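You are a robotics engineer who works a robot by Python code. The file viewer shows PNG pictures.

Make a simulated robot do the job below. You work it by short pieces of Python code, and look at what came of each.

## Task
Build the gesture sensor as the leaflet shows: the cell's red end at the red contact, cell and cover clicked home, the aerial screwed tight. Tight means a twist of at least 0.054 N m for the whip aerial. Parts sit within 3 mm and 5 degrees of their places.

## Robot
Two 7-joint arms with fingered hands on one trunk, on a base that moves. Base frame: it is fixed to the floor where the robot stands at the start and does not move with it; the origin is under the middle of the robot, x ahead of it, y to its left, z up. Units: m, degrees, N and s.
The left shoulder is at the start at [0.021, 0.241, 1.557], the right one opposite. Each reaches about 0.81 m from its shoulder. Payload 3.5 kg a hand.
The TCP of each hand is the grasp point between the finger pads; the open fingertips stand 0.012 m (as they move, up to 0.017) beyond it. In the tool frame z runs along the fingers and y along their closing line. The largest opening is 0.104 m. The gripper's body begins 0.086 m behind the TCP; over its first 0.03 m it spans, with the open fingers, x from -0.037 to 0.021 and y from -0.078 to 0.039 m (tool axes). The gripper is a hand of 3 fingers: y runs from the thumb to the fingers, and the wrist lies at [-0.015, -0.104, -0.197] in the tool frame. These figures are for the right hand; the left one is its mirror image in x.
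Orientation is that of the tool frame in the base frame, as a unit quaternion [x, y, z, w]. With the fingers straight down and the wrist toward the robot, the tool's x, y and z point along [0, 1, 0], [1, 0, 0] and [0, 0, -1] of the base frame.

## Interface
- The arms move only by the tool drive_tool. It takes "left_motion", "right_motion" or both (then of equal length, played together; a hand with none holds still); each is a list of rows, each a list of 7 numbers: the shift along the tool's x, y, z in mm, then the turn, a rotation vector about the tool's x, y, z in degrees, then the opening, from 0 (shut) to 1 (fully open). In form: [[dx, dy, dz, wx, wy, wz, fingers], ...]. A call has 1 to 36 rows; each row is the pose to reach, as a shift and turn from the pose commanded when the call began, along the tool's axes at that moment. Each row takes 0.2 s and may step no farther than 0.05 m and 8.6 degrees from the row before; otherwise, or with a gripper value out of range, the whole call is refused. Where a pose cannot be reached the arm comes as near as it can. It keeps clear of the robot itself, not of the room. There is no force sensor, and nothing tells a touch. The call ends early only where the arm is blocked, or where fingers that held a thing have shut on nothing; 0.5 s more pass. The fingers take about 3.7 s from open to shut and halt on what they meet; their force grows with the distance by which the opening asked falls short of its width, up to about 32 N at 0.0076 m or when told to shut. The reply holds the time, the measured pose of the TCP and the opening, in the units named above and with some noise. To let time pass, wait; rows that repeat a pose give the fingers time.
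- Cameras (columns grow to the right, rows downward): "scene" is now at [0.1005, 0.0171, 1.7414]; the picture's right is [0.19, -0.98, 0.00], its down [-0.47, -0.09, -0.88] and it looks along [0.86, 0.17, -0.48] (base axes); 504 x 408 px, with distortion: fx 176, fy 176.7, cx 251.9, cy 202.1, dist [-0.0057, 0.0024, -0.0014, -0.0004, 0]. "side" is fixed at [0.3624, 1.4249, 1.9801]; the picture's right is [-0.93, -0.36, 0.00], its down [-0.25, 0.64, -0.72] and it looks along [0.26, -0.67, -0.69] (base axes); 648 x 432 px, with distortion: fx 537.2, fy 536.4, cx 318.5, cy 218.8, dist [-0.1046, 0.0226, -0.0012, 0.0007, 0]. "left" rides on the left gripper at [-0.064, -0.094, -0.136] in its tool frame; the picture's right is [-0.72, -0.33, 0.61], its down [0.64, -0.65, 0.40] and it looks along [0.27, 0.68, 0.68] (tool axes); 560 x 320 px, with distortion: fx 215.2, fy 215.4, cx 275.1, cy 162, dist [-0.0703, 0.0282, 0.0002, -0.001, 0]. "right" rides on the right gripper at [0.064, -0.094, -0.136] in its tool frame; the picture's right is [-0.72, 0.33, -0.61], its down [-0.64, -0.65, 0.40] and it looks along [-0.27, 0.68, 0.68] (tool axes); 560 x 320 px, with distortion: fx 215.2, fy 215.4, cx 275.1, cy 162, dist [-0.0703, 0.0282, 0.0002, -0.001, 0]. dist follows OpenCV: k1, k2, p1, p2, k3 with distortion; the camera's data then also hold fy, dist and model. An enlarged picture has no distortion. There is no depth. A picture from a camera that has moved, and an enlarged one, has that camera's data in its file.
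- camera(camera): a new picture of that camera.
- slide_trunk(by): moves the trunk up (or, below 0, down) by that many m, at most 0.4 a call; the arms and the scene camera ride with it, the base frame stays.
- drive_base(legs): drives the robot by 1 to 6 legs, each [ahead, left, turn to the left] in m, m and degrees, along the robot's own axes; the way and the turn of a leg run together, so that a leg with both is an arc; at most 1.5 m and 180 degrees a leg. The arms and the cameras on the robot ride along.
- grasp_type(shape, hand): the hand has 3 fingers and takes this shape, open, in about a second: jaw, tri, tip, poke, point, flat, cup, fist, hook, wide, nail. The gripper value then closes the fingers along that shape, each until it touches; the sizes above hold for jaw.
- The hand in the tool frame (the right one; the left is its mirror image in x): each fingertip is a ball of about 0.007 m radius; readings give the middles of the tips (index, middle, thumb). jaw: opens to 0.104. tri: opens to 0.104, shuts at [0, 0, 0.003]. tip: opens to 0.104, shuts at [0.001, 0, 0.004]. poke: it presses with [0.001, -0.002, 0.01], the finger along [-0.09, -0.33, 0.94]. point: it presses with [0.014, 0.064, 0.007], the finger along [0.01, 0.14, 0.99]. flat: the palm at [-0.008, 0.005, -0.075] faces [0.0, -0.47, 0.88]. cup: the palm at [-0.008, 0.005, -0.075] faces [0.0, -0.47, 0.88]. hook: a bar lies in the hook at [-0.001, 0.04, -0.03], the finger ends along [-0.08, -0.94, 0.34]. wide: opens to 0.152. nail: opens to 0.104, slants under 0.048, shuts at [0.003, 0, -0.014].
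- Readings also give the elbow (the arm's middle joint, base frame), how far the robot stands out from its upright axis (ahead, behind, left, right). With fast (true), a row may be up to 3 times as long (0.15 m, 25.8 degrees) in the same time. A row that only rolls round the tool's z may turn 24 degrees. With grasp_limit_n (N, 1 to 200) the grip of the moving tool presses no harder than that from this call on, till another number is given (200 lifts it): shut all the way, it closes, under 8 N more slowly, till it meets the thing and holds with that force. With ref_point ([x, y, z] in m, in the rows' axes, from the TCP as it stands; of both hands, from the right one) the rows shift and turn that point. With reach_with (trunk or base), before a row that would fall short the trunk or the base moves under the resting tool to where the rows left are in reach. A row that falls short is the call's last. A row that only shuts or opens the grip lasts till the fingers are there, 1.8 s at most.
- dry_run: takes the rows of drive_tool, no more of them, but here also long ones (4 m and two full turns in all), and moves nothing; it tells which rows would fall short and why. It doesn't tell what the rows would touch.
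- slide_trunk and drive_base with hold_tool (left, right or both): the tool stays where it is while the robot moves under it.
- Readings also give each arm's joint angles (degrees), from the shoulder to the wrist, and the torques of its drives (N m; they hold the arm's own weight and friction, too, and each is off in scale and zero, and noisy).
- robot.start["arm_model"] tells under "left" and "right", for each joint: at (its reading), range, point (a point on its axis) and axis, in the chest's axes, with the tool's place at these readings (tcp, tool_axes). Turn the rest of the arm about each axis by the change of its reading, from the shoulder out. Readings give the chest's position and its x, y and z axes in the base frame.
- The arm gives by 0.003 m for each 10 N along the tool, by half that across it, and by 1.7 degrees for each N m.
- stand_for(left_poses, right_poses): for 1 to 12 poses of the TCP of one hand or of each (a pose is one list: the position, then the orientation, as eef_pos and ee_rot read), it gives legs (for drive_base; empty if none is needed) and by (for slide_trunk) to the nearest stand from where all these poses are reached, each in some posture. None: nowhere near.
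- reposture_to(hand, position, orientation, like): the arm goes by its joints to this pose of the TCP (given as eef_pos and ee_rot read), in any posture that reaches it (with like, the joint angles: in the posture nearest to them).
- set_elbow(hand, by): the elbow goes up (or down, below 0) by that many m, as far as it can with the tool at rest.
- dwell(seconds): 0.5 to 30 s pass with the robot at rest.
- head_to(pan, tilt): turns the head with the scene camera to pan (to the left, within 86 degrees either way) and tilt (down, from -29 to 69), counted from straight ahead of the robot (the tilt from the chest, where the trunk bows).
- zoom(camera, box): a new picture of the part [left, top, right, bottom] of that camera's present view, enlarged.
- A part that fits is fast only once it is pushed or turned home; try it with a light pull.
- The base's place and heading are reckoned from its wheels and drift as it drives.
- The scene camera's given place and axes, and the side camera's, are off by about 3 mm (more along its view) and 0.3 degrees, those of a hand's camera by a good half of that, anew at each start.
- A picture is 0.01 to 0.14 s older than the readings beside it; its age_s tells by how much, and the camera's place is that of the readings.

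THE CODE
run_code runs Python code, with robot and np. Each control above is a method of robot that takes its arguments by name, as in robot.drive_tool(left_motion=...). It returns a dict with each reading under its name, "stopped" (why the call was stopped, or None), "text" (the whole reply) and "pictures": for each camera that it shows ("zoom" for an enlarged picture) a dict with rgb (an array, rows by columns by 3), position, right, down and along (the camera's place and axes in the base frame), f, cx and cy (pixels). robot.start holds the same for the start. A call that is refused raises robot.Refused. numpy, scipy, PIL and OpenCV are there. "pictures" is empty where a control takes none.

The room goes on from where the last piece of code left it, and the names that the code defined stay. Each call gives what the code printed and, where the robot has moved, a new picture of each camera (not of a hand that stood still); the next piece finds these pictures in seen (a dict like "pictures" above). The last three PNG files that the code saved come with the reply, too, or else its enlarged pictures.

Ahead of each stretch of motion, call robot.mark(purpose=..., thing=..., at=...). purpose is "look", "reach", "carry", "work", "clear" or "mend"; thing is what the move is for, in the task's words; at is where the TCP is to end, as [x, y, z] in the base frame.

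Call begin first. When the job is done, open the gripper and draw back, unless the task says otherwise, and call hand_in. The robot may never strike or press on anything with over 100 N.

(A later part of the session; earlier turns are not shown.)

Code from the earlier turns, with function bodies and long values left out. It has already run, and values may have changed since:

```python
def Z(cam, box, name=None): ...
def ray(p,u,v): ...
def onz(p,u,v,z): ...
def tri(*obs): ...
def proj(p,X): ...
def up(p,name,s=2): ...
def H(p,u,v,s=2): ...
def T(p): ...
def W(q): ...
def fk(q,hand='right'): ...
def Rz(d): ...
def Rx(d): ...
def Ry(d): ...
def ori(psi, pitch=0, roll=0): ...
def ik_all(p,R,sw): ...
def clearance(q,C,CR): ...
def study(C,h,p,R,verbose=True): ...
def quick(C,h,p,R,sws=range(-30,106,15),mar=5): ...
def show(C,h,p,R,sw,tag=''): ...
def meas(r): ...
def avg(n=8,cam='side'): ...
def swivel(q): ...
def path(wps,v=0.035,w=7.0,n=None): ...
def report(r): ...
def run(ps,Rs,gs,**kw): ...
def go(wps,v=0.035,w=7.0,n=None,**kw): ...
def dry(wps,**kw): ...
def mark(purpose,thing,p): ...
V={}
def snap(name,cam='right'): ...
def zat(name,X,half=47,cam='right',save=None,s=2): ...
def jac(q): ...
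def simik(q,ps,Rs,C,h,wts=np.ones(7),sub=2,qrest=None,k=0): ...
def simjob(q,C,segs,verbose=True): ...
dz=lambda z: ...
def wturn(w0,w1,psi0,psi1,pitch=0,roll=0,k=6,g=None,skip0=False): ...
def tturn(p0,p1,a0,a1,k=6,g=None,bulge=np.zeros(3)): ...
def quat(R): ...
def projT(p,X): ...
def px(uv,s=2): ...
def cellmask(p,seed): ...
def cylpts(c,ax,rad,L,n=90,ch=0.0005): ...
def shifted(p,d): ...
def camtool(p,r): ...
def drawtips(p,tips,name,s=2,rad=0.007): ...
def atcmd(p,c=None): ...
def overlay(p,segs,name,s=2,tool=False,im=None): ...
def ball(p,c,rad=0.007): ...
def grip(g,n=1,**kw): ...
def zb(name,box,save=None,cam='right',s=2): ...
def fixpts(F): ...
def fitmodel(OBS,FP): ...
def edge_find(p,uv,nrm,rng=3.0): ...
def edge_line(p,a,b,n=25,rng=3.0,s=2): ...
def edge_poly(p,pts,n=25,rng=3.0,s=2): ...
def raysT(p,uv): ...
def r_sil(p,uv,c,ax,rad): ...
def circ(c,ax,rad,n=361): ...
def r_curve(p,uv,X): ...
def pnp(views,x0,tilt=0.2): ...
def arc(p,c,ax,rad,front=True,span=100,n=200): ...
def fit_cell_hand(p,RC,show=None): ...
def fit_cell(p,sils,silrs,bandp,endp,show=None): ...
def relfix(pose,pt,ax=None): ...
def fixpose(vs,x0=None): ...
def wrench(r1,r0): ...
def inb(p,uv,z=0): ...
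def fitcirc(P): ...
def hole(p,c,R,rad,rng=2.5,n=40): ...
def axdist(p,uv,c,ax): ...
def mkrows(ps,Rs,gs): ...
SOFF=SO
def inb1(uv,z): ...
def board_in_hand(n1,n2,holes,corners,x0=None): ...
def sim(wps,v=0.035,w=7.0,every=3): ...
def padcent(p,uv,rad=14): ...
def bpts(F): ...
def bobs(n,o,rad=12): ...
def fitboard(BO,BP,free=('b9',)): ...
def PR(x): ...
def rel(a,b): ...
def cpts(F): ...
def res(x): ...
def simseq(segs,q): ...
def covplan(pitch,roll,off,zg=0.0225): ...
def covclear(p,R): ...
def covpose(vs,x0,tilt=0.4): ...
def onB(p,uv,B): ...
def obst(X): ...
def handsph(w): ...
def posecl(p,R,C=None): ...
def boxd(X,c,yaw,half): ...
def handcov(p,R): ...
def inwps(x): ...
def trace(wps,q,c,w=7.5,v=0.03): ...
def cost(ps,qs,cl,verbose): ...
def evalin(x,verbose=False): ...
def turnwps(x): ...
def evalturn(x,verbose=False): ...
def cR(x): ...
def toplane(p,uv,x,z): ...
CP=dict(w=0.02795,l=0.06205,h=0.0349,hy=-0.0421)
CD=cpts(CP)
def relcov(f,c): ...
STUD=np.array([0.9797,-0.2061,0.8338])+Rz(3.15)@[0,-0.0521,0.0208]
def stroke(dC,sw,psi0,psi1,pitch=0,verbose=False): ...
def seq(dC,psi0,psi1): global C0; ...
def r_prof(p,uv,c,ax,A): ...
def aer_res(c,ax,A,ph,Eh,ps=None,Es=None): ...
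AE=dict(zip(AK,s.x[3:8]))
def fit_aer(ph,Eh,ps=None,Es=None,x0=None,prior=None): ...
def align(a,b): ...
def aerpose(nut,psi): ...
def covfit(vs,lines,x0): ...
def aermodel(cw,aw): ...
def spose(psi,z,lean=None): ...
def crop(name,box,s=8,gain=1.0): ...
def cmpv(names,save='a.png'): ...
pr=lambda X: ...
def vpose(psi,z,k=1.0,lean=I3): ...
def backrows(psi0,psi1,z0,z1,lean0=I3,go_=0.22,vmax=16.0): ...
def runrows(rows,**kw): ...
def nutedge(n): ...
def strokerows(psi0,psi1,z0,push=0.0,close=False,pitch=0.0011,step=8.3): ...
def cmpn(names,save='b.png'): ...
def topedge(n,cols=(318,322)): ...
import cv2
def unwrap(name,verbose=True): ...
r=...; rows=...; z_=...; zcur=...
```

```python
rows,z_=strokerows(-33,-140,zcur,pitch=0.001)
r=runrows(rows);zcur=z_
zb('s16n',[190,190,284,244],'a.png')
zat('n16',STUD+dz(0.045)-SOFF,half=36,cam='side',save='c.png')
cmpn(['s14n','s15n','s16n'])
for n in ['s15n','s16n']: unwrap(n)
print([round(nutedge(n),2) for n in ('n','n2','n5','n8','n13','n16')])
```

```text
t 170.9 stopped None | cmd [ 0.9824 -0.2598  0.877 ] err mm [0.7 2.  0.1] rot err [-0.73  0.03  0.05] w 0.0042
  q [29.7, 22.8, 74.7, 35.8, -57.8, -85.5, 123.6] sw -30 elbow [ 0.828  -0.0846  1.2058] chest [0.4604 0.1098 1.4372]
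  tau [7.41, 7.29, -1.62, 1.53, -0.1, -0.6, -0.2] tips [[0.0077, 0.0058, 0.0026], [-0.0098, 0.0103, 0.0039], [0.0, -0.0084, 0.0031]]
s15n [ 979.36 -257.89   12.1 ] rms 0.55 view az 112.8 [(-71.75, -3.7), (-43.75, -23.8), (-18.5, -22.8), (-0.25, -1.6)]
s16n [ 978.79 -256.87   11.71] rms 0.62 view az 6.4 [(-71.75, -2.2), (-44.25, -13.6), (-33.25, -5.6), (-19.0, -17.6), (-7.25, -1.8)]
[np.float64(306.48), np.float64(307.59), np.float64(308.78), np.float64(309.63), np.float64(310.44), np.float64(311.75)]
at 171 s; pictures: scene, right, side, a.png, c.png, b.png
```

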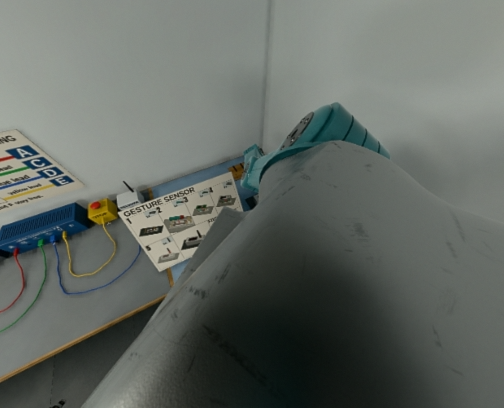

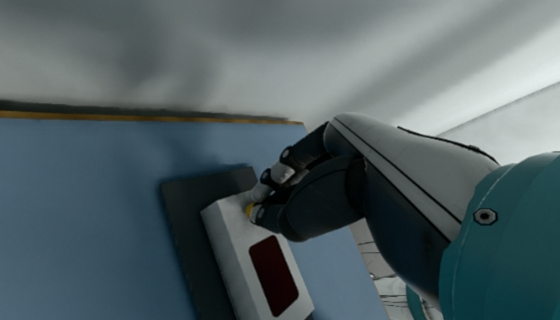

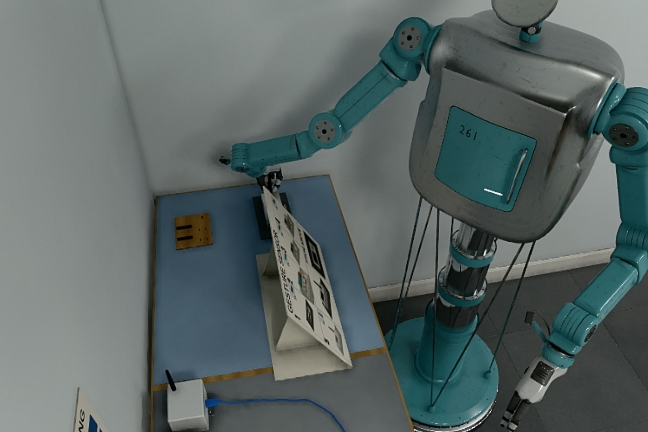

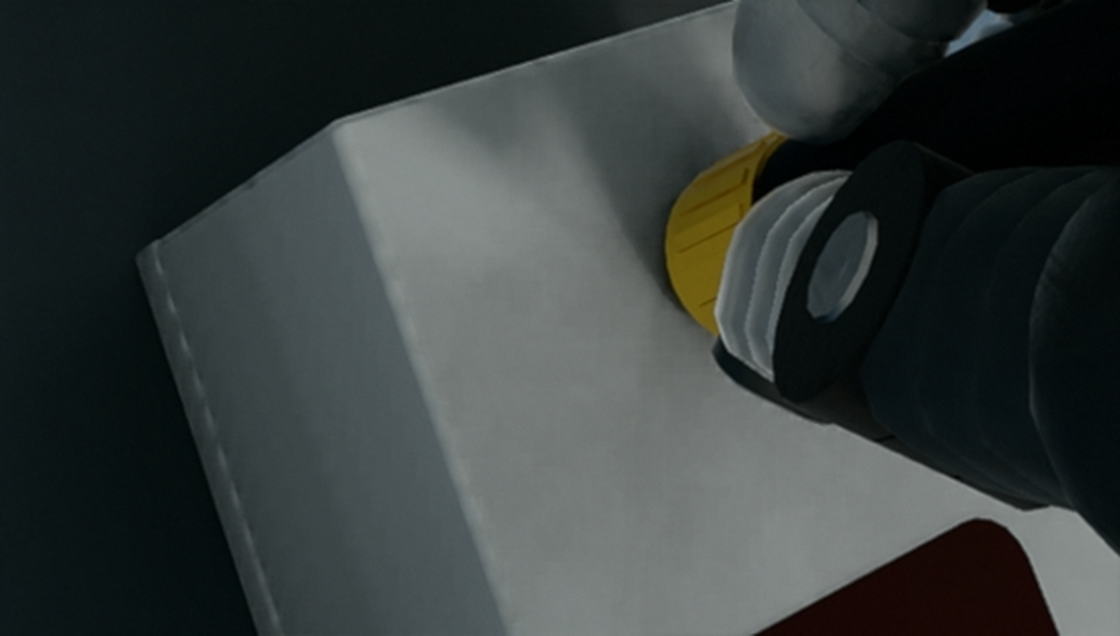

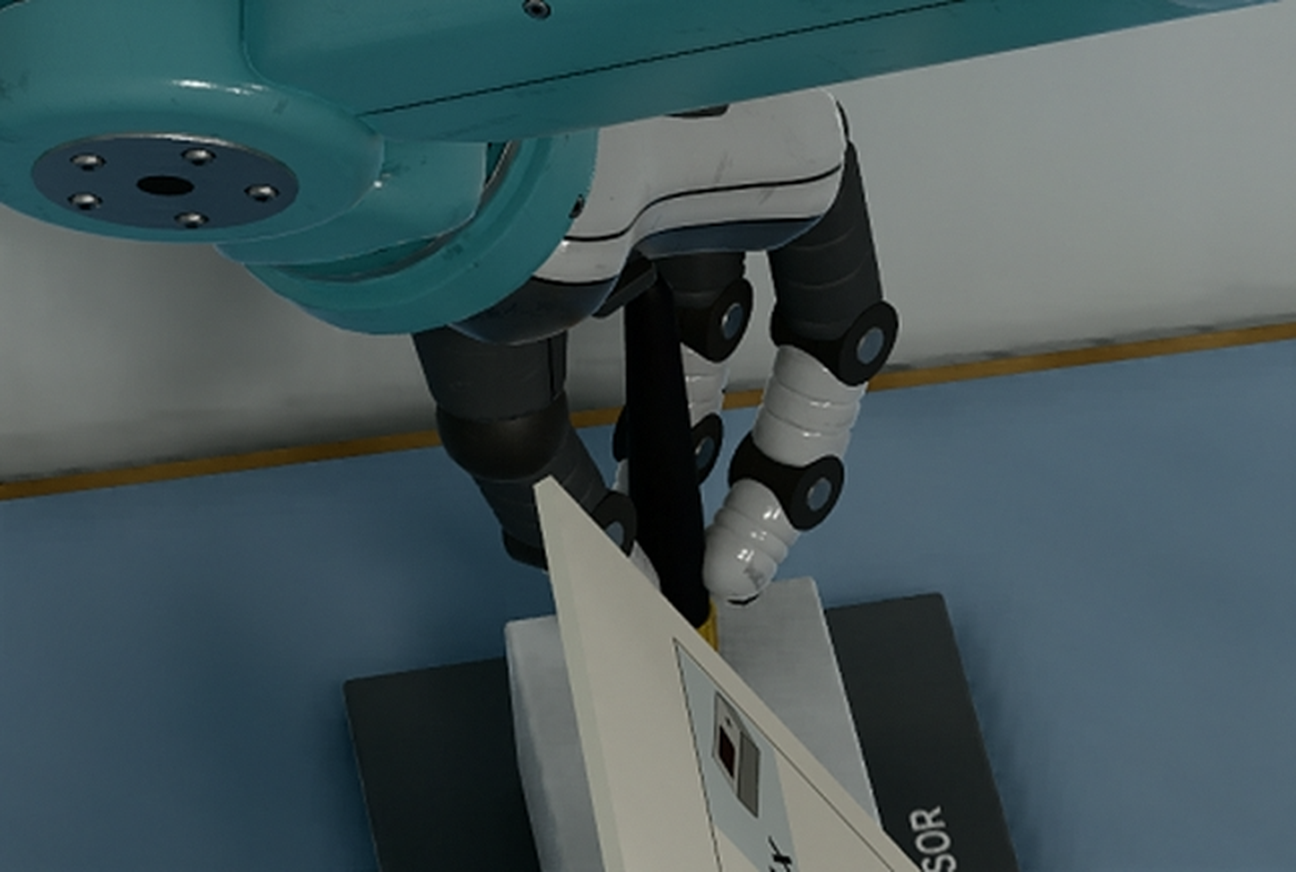

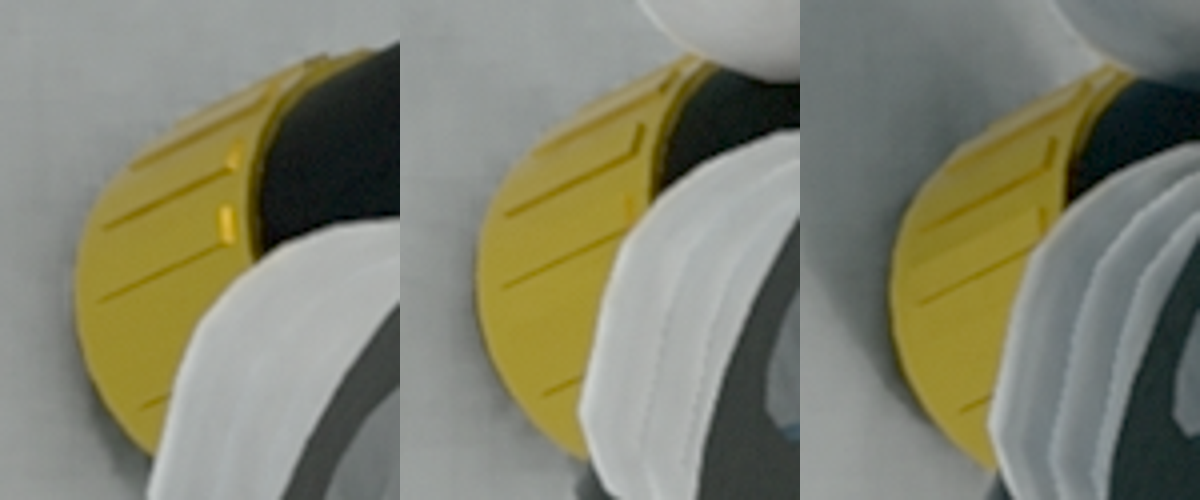

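```python
rows=backrows(-140,30,zcur,zcur+0.0008)
mark('reach','aerial',rows[-1][0])
r=runrows(rows);zcur+=0.0008
zb('s17n',[190,190,284,244]);zat('n17',STUD+dz(0.045)-SOFF,half=36,cam='side')
print('nut edge',round(nutedge('n17'),2))
if not r['stopped'] and abs(nutedge('n17')-nutedge('n16'))<0.6:
    rows,z_=strokerows(30,-33,zcur,push=0.0006,close=True,pitch=0.001)
    mark('work','aerial',vpose(-140,z_)[0])
    r=runrows(rows,grasp_limit_n=11);zcur=z_
    zb('s18n',[190,190,284,244],'a.png')
    zat('n18',STUD+dz(0.045)-SOFF,half=36,cam='side',save='c.png')
    cmpn(['s17n','s18n'])
    for n in ['s17n','s18n']: unwrap(n)
    print(topedge('n10'),topedge('n15'),topedge('n18'))
```

```text
t 175.3 stopped None | cmd [ 0.9782 -0.2594  0.8778] err mm [-0.2  1.9 -0.2] rot err [-0.33 -0.16  0.23] w 0.0186
  q [-34.3, 37.0, 28.4, 65.8, 93.7, -32.6, -62.0] sw 80 elbow [ 0.6649 -0.2815  1.2343] chest [0.4601 0.1104 1.4386]
  tau [0.97, 8.02, 3.35, 1.75, 0.67, 0.33, -0.1] tips [[0.0076, 0.0133, 0.0029], [-0.0087, 0.0139, 0.0029], [0.0003, -0.0102, 0.0004]]
nut edge 311.58
t 178.4 stopped None | cmd [ 0.9797 -0.2577  0.877 ] err mm [0.3 2.2 0.4] rot err [-0.2  -0.16  0.03] w 0.0063
  q [-15.3, 7.5, 50.0, 85.0, -0.5, -46.7, 30.0] sw 27 elbow [ 0.619  -0.1507  1.1506] chest [0.4606 0.1105 1.438 ]
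  tau [1.7, 6.86, 1.94, 3.43, -0.58, 0.52, -0.16] tips [[0.0077, 0.0082, 0.0028], [-0.0085, 0.0112, 0.004], [0.0007, -0.0095, 0.0038]]
s17n [ 980.67 -256.71   11.84] rms 0.56 view az 175.6 [(-57.5, -15.6), (-31.5, -25.9), (-7.0, -13.1), (6.25, -7.2)]
s18n [ 981.27 -259.2    11.88] rms 0.60 view az 113.1 [(-59.0, -13.2), (-33.0, -22.7), (-8.0, -16.1), (4.75, -7.6)]
[133.67 133.25 132.83 132.67] [134.59 134.34 133.83 133.47] [135.71 135.3  134.78 134.64]
at 178 s; pictures: scene, right, side, a.png, c.png, b.png
```

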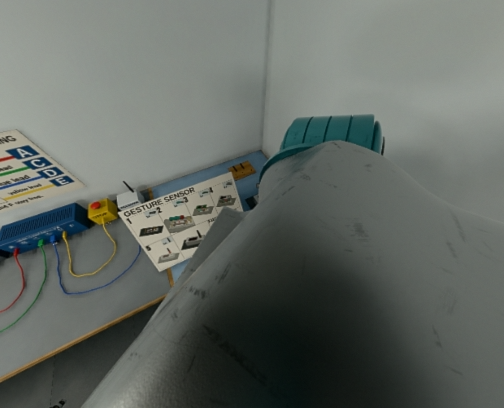

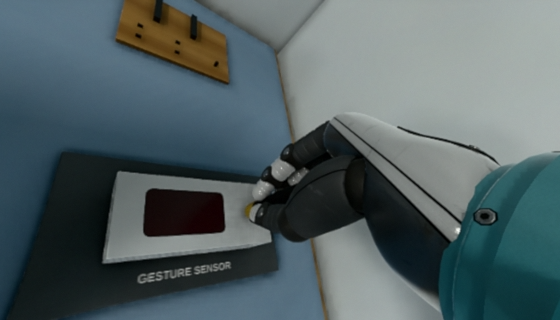

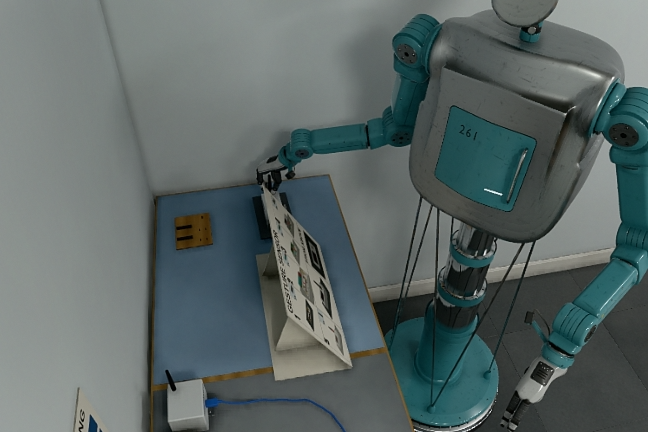

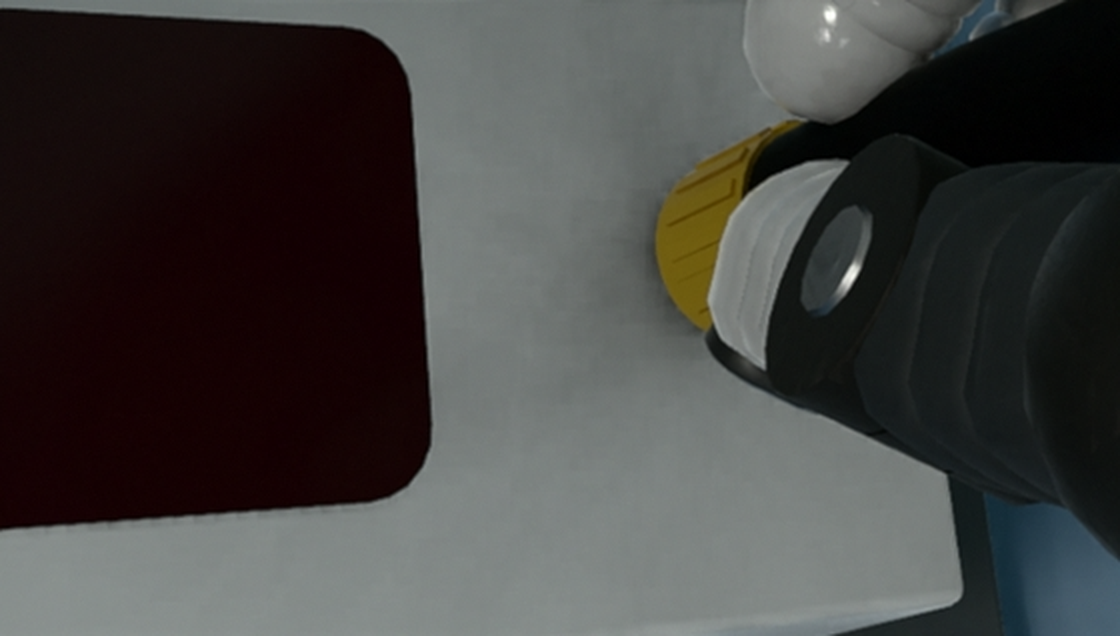

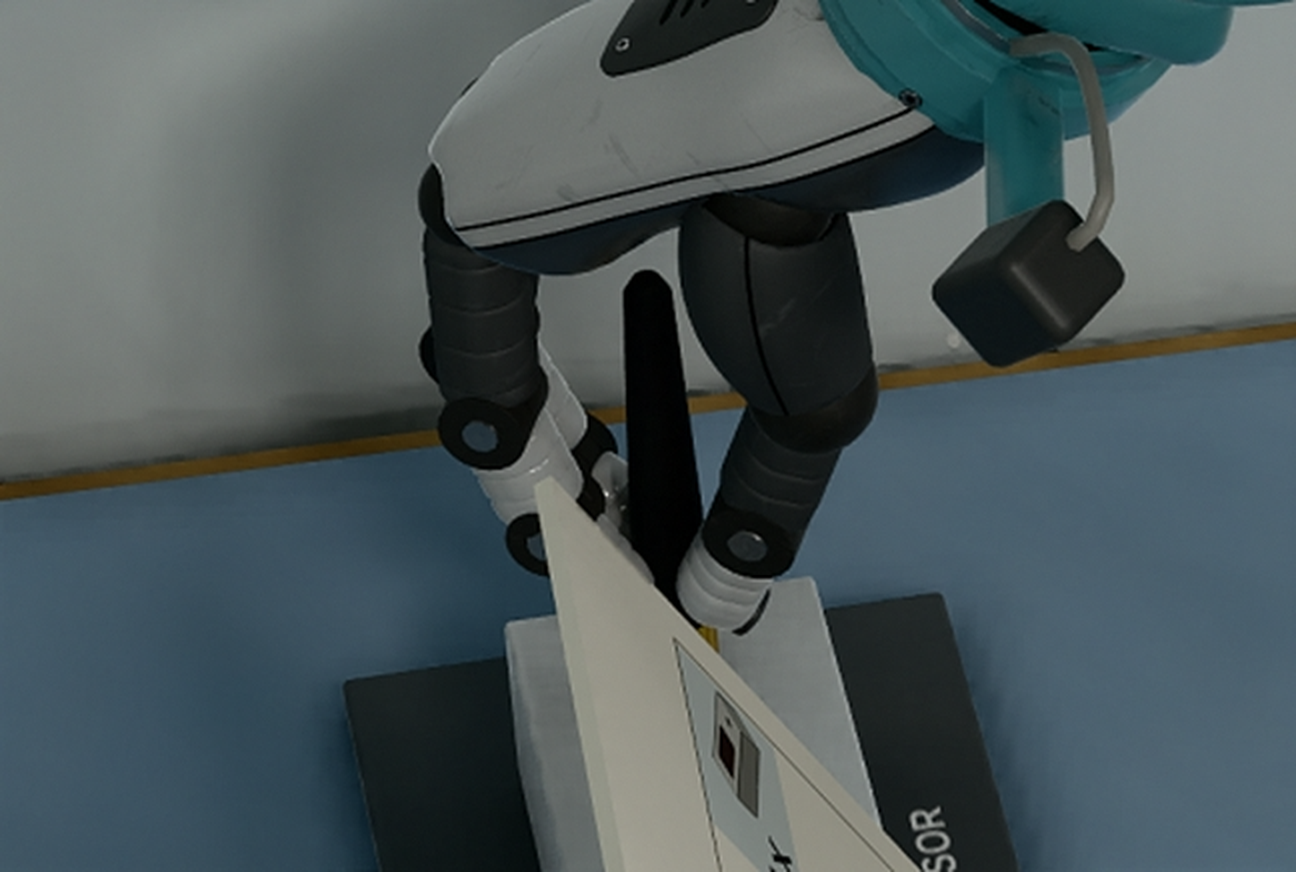

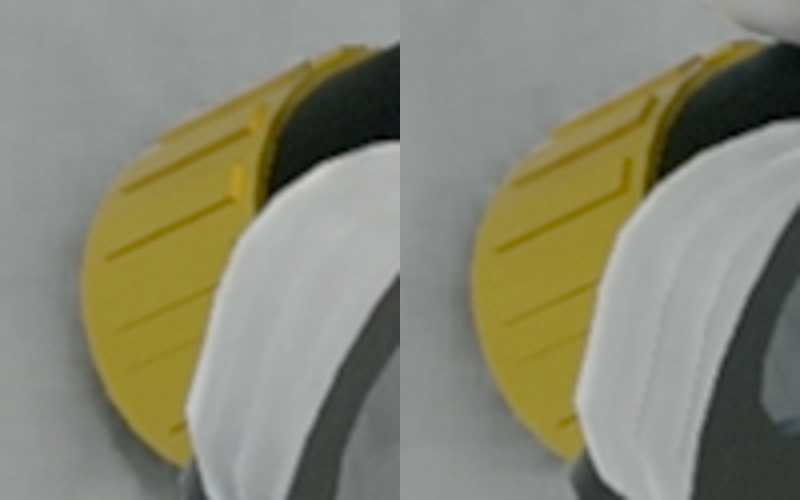

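```python
rows,z_=strokerows(-33,-140,zcur,pitch=0.001)
r=runrows(rows);zcur=z_
zb('s19n',[190,190,284,244],'a.png')
zat('n19',STUD+dz(0.045)-SOFF,half=36,cam='side',save='c.png')
cmpn(['s17n','s18n','s19n'])
for n in ['s18n','s19n']: unwrap(n)
print([round(nutedge(n),2) for n in ('n','n2','n5','n8','n13','n16','n19')])
```

```text
t 181.6 stopped None | cmd [ 0.9824 -0.2598  0.8767] err mm [0.3 2.4 0.4] rot err [-0.64 -0.21  0.05] w 0.0083
  q [29.2, 22.3, 73.8, 36.9, -56.6, -85.8, 123.3] sw -29 elbow [ 0.8215 -0.0841  1.2025] chest [0.4614 0.1099 1.4372]
  tau [8.23, 6.69, -1.31, 1.5, -0.14, -1.07, -0.29] tips [[0.0077, 0.0082, 0.0028], [-0.0083, 0.0106, 0.003], [0.0011, -0.0088, 0.0017]]
s18n [ 981.27 -259.2    11.88] rms 0.60 view az 113.1 [(-59.0, -13.2), (-33.0, -22.7), (-8.0, -16.1), (4.75, -7.6)]
s19n [ 980.22 -257.16   11.71] rms 0.56 view az 6.8 [(-56.75, -7.7), (-46.5, -2.3), (-31.5, -16.5), (-20.25, -3.9), (-6.75, -14.0), (6.5, -8.8)]
[np.float64(306.48), np.float64(307.59), np.float64(308.78), np.float64(309.63), np.float64(310.44), np.float64(311.75), np.float64(313.02)]
at 182 s; pictures: scene, right, side, a.png, c.png, b.png
```

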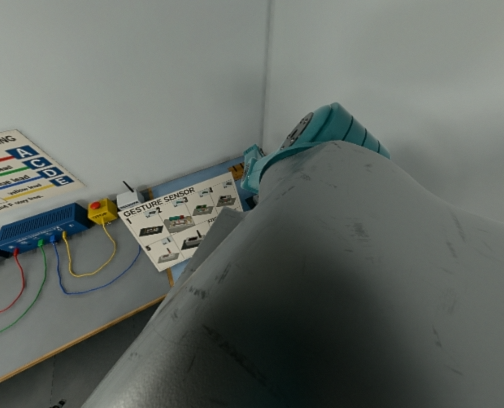

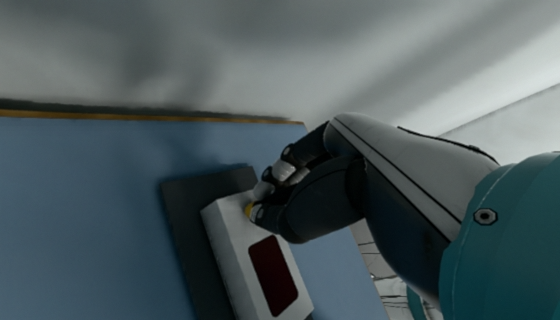

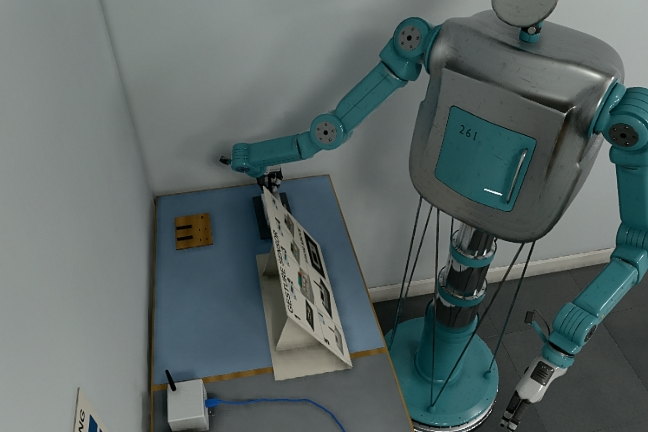

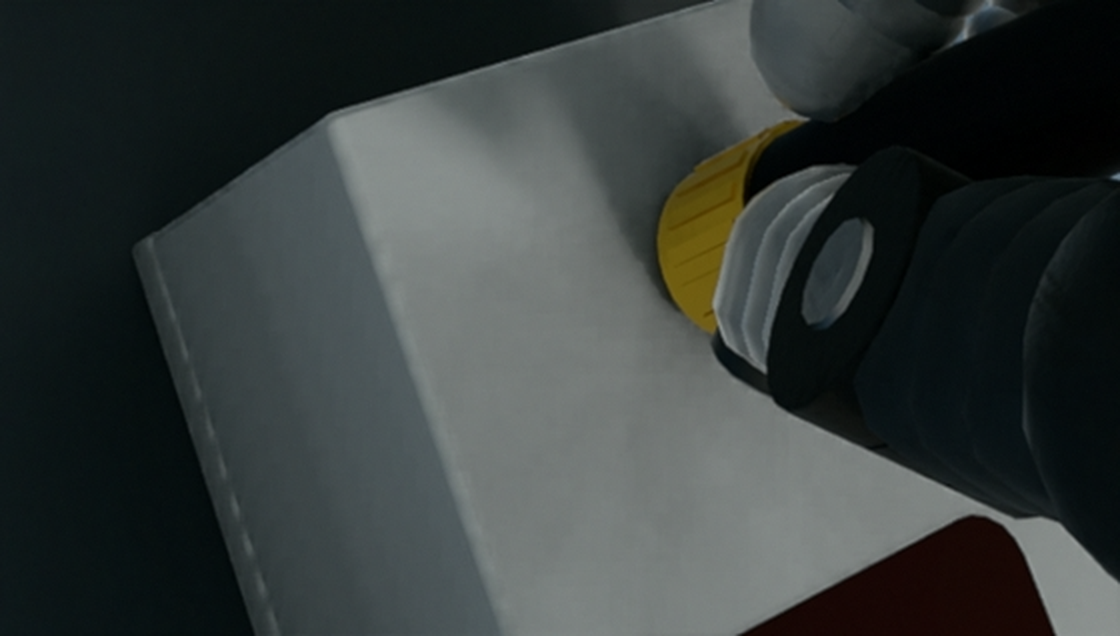

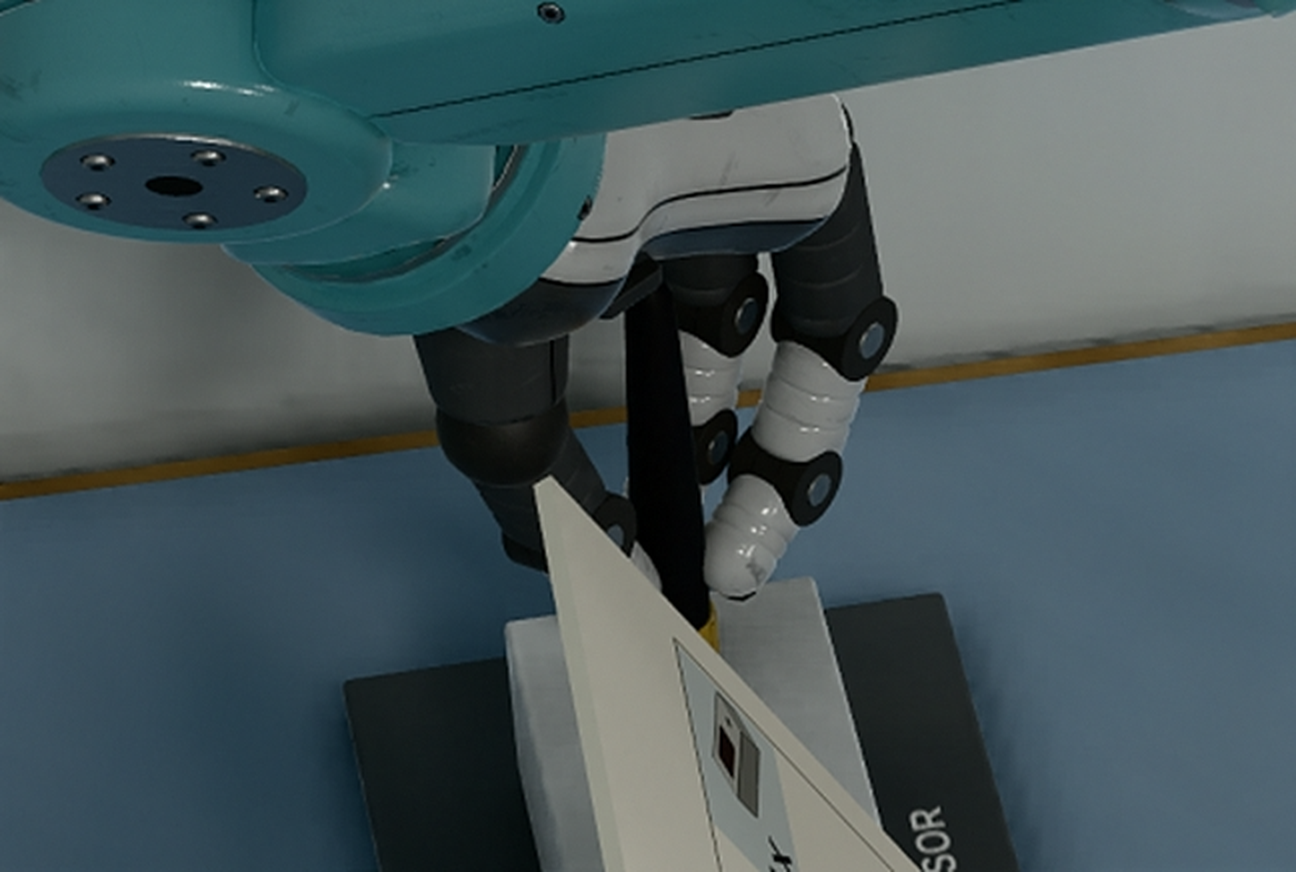

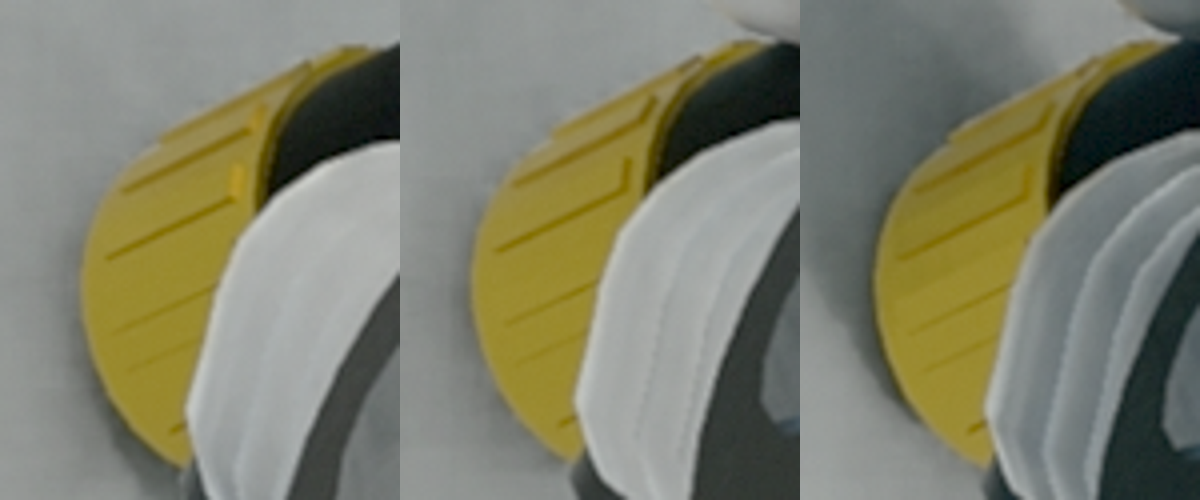

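```python
def back2(z1):
    rows=backrows(-140,30,zcur,z1,go_=0.25);rows[0]=(*rows[0][:2],0.18);rows[1]=(*rows[1][:2],0.23);rows[-1]=(*rows[-1][:2],0.2);return rows
rows=back2(zcur+0.0004)
mark('reach','aerial',rows[-1][0])
r=runrows(rows);zcur+=0.0004
zb('s20n',[190,190,284,244]);zat('n20',STUD+dz(0.045)-SOFF,half=36,cam='side')
print('nut edge',round(nutedge('n20'),2))
if not r['stopped'] and abs(nutedge('n20')-nutedge('n19'))<0.6:
    rows,z_=strokerows(30,-33,zcur,push=0.0006,close=True,pitch=0.001)
    mark('work','aerial',vpose(-140,z_)[0])
    r=runrows(rows,grasp_limit_n=11);zcur=z_
    zb('s21n',[190,190,284,244],'a.png')
    zat('n21',STUD+dz(0.045)-SOFF,half=36,cam='side',save='c.png')
    cmpn(['s20n','s21n'])
    for n in ['s20n','s21n']: unwrap(n)
    print(topedge('n15'),topedge('n18'),topedge('n21'))
```

```text
t 185.9 stopped None | cmd [ 0.9782 -0.2594  0.8771] err mm [1.3 0.6 0.4] rot err [-0.49 -0.15 -0.02] w 0.023
  q [-34.9, 37.7, 27.5, 66.2, 94.3, -31.7, -61.2] sw 81 elbow [ 0.6688 -0.2857  1.2314] chest [0.46   0.1105 1.4363]
  tau [0.73, 9.12, 2.84, 1.13, 0.44, 0.23, -0.06] tips [[0.0089, 0.0171, 0.003], [-0.0096, 0.0177, 0.0032], [0.0002, -0.0162, 0.0021]]
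nut edge 313.06
t 189.1 stopped None | cmd [ 0.9797 -0.2577  0.8763] err mm [0.  1.9 0.8] rot err [-0.11 -0.02  0.03] w 0.0038
  q [-15.7, 7.9, 49.3, 85.0, -0.5, -46.9, 30.9] sw 27 elbow [ 0.6191 -0.1537  1.1468] chest [0.4602 0.1105 1.4363]
  tau [2.18, 6.66, 1.01, 4.44, -0.28, 0.45, -0.12] tips [[0.0089, 0.0061, 0.0046], [-0.0104, 0.0101, 0.0032], [-0.0006, -0.0105, 0.0032]]
s20n [ 980.89 -256.68   11.83] rms 0.59 view az 175.2 [(-73.25, -5.0), (-44.75, -25.1), (-19.75, -21.1), (5.25, -2.9)]
s21n [ 981.02 -259.05   11.87] rms 0.53 view az 113.1 [(-45.25, -22.1), (-20.25, -21.0), (5.5, -2.2), (17.75, -13.9)]
[134.59 134.34 133.83 133.47] [135.71 135.3  134.78 134.64] [137.06 136.42 135.88 135.73]
at 189 s; pictures: scene, right, side, a.png, c.png, b.png
```

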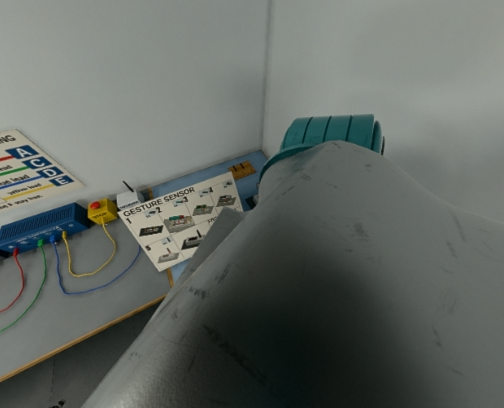

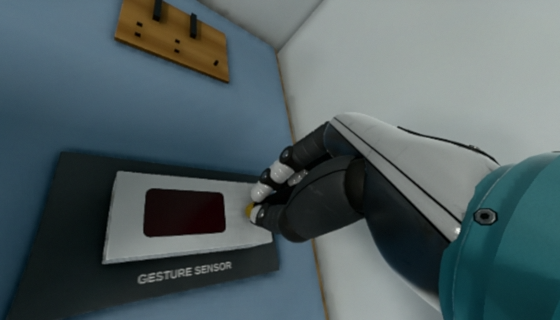

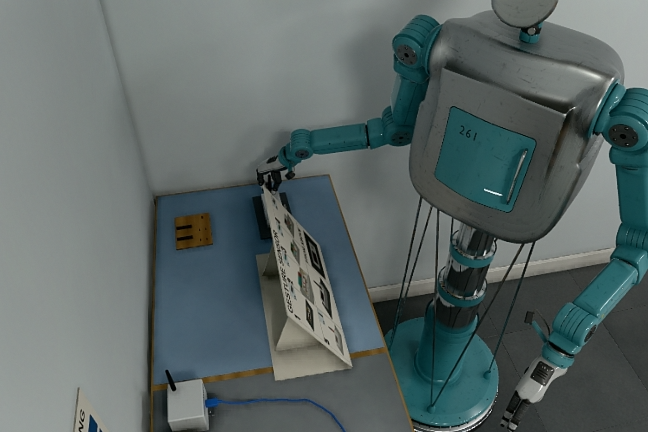

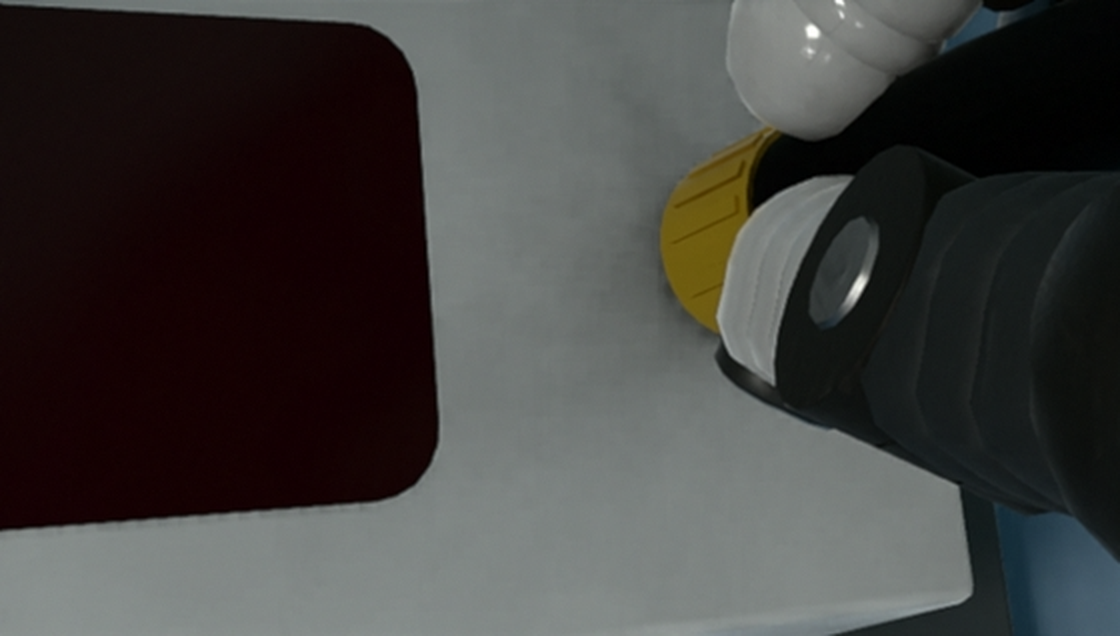

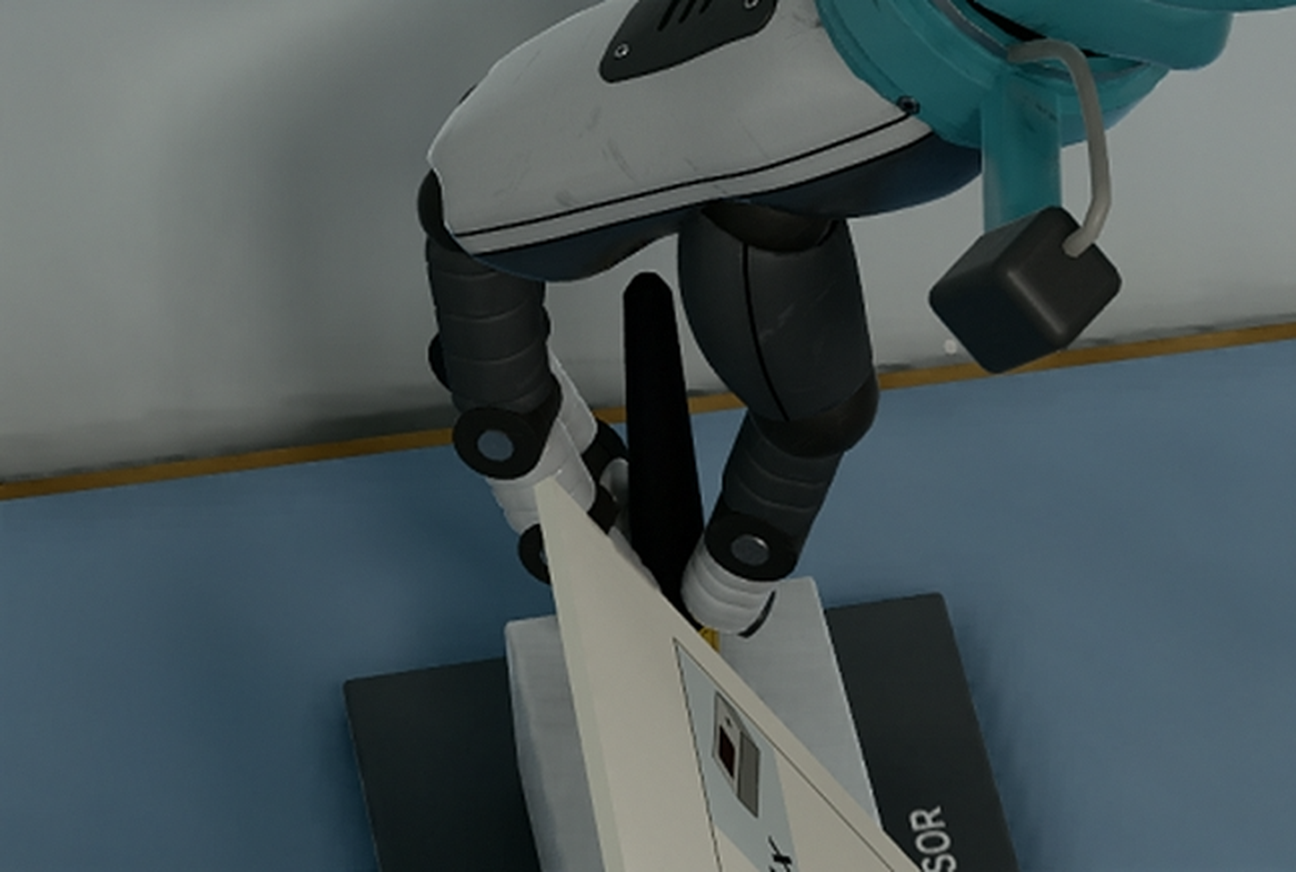

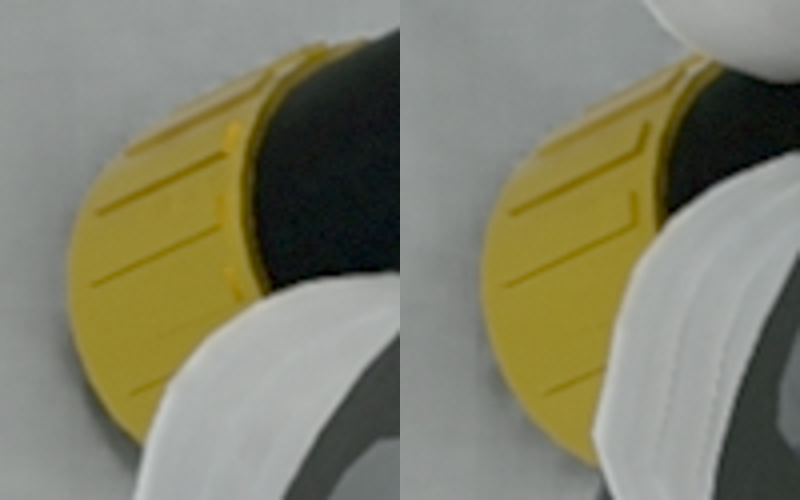

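```python
rows,z_=strokerows(-33,-140,zcur,pitch=0.001)
r=runrows(rows);zcur=z_
zb('s22n',[190,190,284,244],'a.png')
zat('n22',STUD+dz(0.045)-SOFF,half=36,cam='side',save='c.png')
cmpn(['s20n','s21n','s22n'])
for n in ['s21n','s22n']: unwrap(n)
print([round(nutedge(n),2) for n in ('n','n2','n5','n8','n13','n16','n19','n22')])
```

```text
t 192.3 stopped None | cmd [ 0.9824 -0.2598  0.876 ] err mm [ 1.   2.3 -0.6] rot err [-0.24 -0.1  -0.06] w 0.0043
  q [29.3, 22.5, 74.0, 36.7, -56.5, -85.8, 123.1] sw -29 elbow [ 0.8236 -0.0845  1.2054] chest [0.4601 0.1104 1.4364]
  tau [9.02, 7.55, -2.09, 2.66, -0.2, -0.45, -0.13] tips [[0.0089, 0.0061, 0.0046], [-0.0098, 0.0097, 0.004], [0.0004, -0.0095, 0.0027]]
s21n [ 981.02 -259.05   11.87] rms 0.53 view az 113.1 [(-45.25, -22.1), (-20.25, -21.0), (5.5, -2.2), (17.75, -13.9)]
s22n [ 980.94 -258.12   11.74] rms 0.61 view az 6.4 [(-72.25, -1.7), (-43.75, -10.5), (-33.25, -5.5), (-19.25, -16.2), (-7.25, -1.7), (18.5, -10.7)]
[np.float64(306.48), np.float64(307.59), np.float64(308.78), np.float64(309.63), np.float64(310.44), np.float64(311.75), np.float64(313.02), np.float64(314.03)]
at 192 s; pictures: scene, right, side, a.png, c.png, b.png
```

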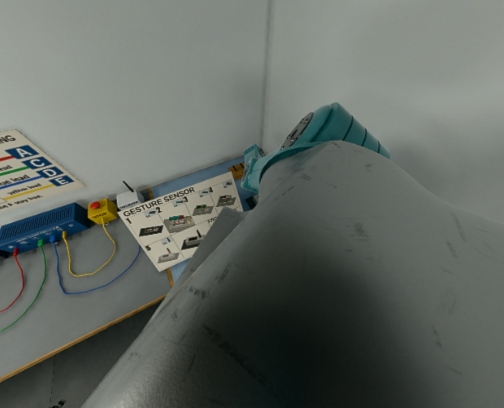

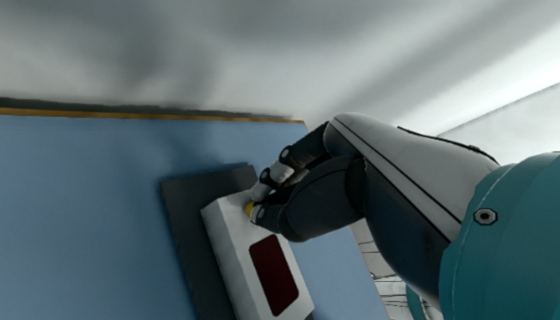

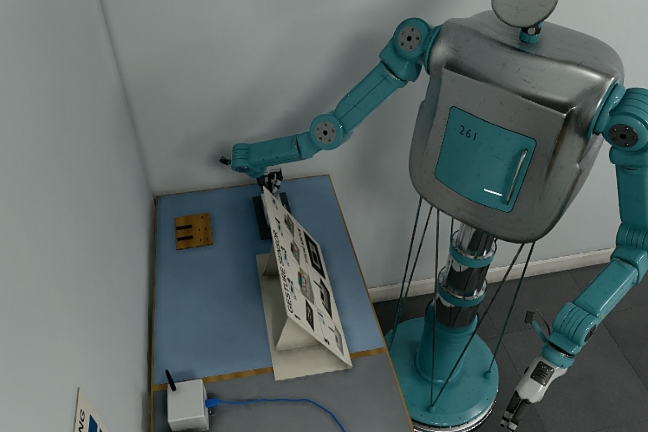

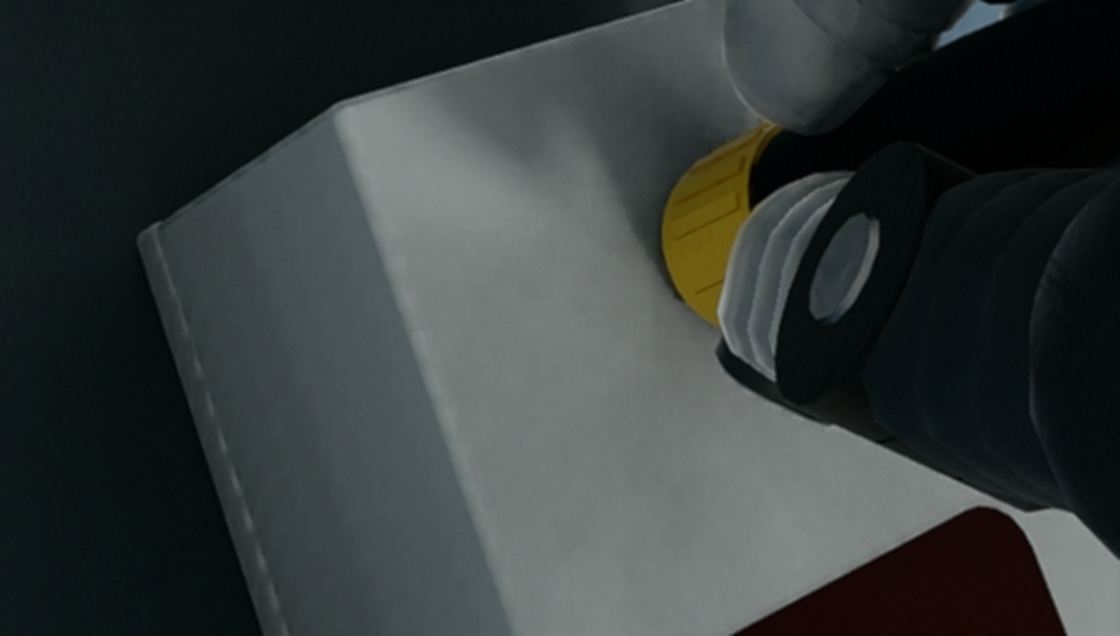

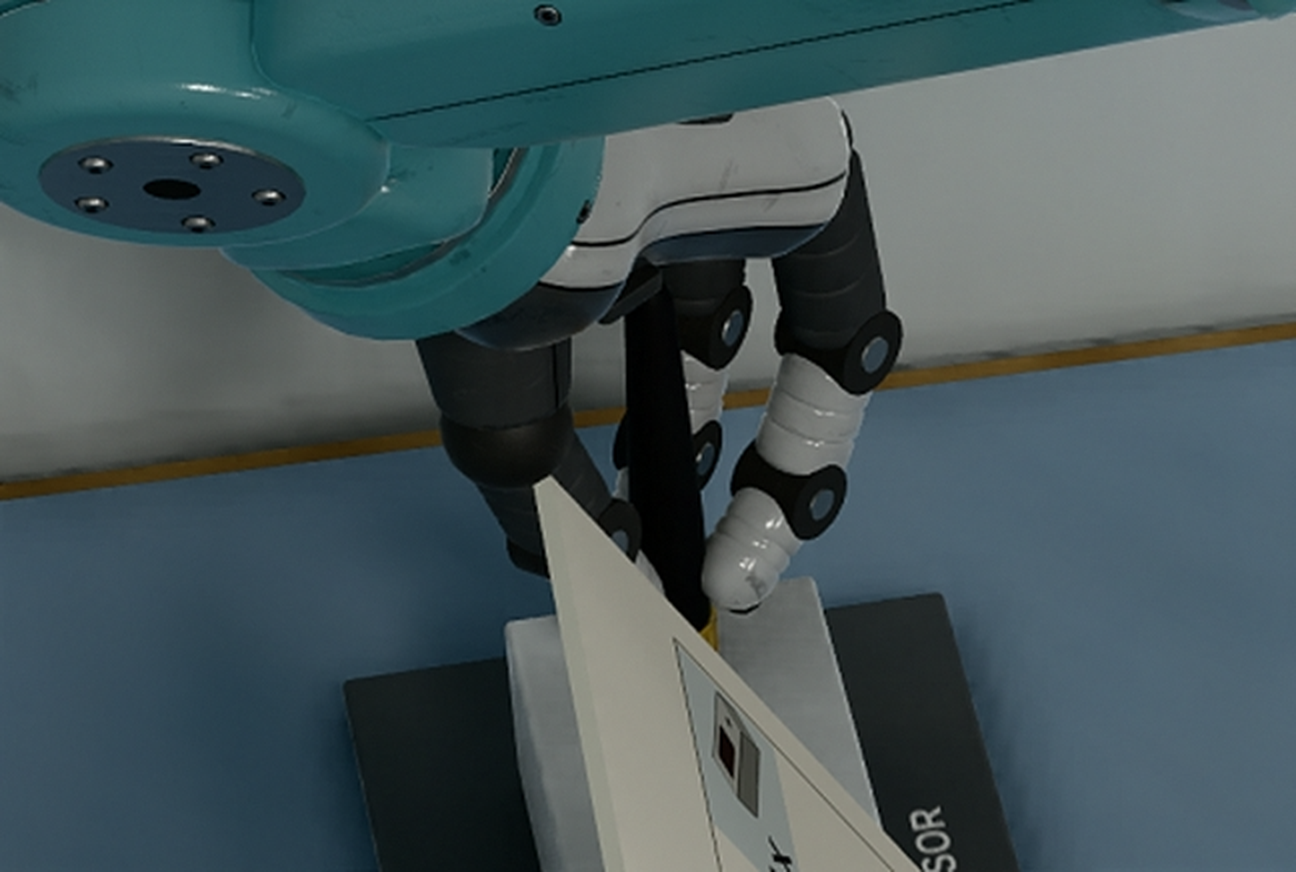

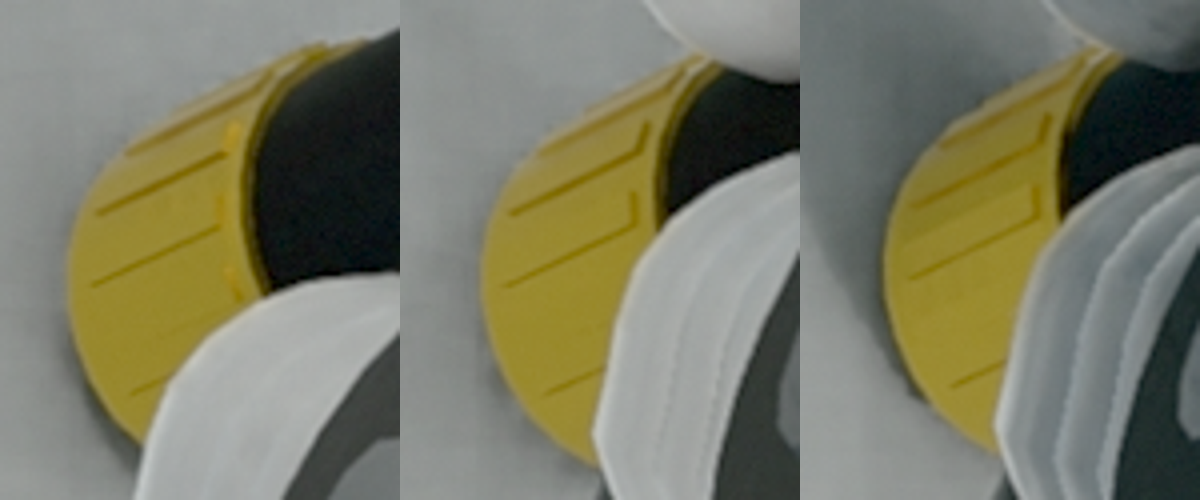

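```python
print(CD);print(CP)
def rimpts(p):
    im=p['rgb'].astype(float);d=im[...,0]-im[...,2];d[:,:300]=0;d[:,420:]=0
    yel=d>40;ys=np.where(yel.any(1))[0];out=[]
    for y in ys:
        if ys[0]+36<y<ys[-1]-6:
            i=np.argmax(yel[y]);hi=np.median(d[y,i+2:i+5]);j=np.argmax(d[y]>hi/2);out.append([j-1+(hi/2-d[y,j-1])/(d[y,j]-d[y,j-1]),y])
    return np.array(out)
def winpts(p):
    im=p['rgb'].astype(float);m=((im[...,1]<45)&(im[...,0]-im[...,1]>6)).astype(np.uint8);m[:,330:]=0
    m=cv2.morphologyEx(m,cv2.MORPH_OPEN,np.ones((5,5)))
    c=max(cv2.findContours(m,cv2.RETR_EXTERNAL,cv2.CHAIN_APPROX_NONE)[0],key=len)[:,0]
    return c
x0=np.array([0.979,-0.217,0.8123,0,0,2.7])
print(toplane(atcmd(V['s21n']),px([[415,100],[436,430],[10,5],[350,22],[10,529],[370,500],[972,597]]),x0,CP['h']))
```

```text
{'hole': array([ 0.    , -0.0421,  0.0349]), 'tpw': array([0.0279, 0.0621, 0.0349]), 'tph': array([ 0.0279, -0.0621,  0.0349]), 'tmw': array([-0.0279,  0.0621,  0.0349]), 'tmh': array([-0.0279, -0.0621,  0.0349]), 'bpw': array([0.0279, 0.0621, 0.    ]), 'bph': array([ 0.0279, -0.0621,  0.    ]), 'bmw': array([-0.0279,  0.0621,  0.    ]), 'bmh': array([-0.0279, -0.0621,  0.    ]), 'stud': array([ 0.    , -0.0421,  0.042 ]), 'fmw': array([-0.0281,  0.0622, -0.002 ]), 'fmh': array([-0.0281, -0.0622, -0.002 ])}
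{'w': 0.02795, 'l': 0.06205, 'h': 0.0349, 'hy': -0.0421}
[[ 0.0118 -0.018   0.0349]
 [-0.0123 -0.0181  0.0349]
 [ 0.0174  0.0116  0.0349]
 [ 0.0176 -0.0131  0.0349]
 [-0.017   0.0114  0.0349]
 [-0.0168 -0.0128  0.0349]
 [-0.0275 -0.0637  0.0349]]
at 192 s; pictures: none, as the robot has not moved
```

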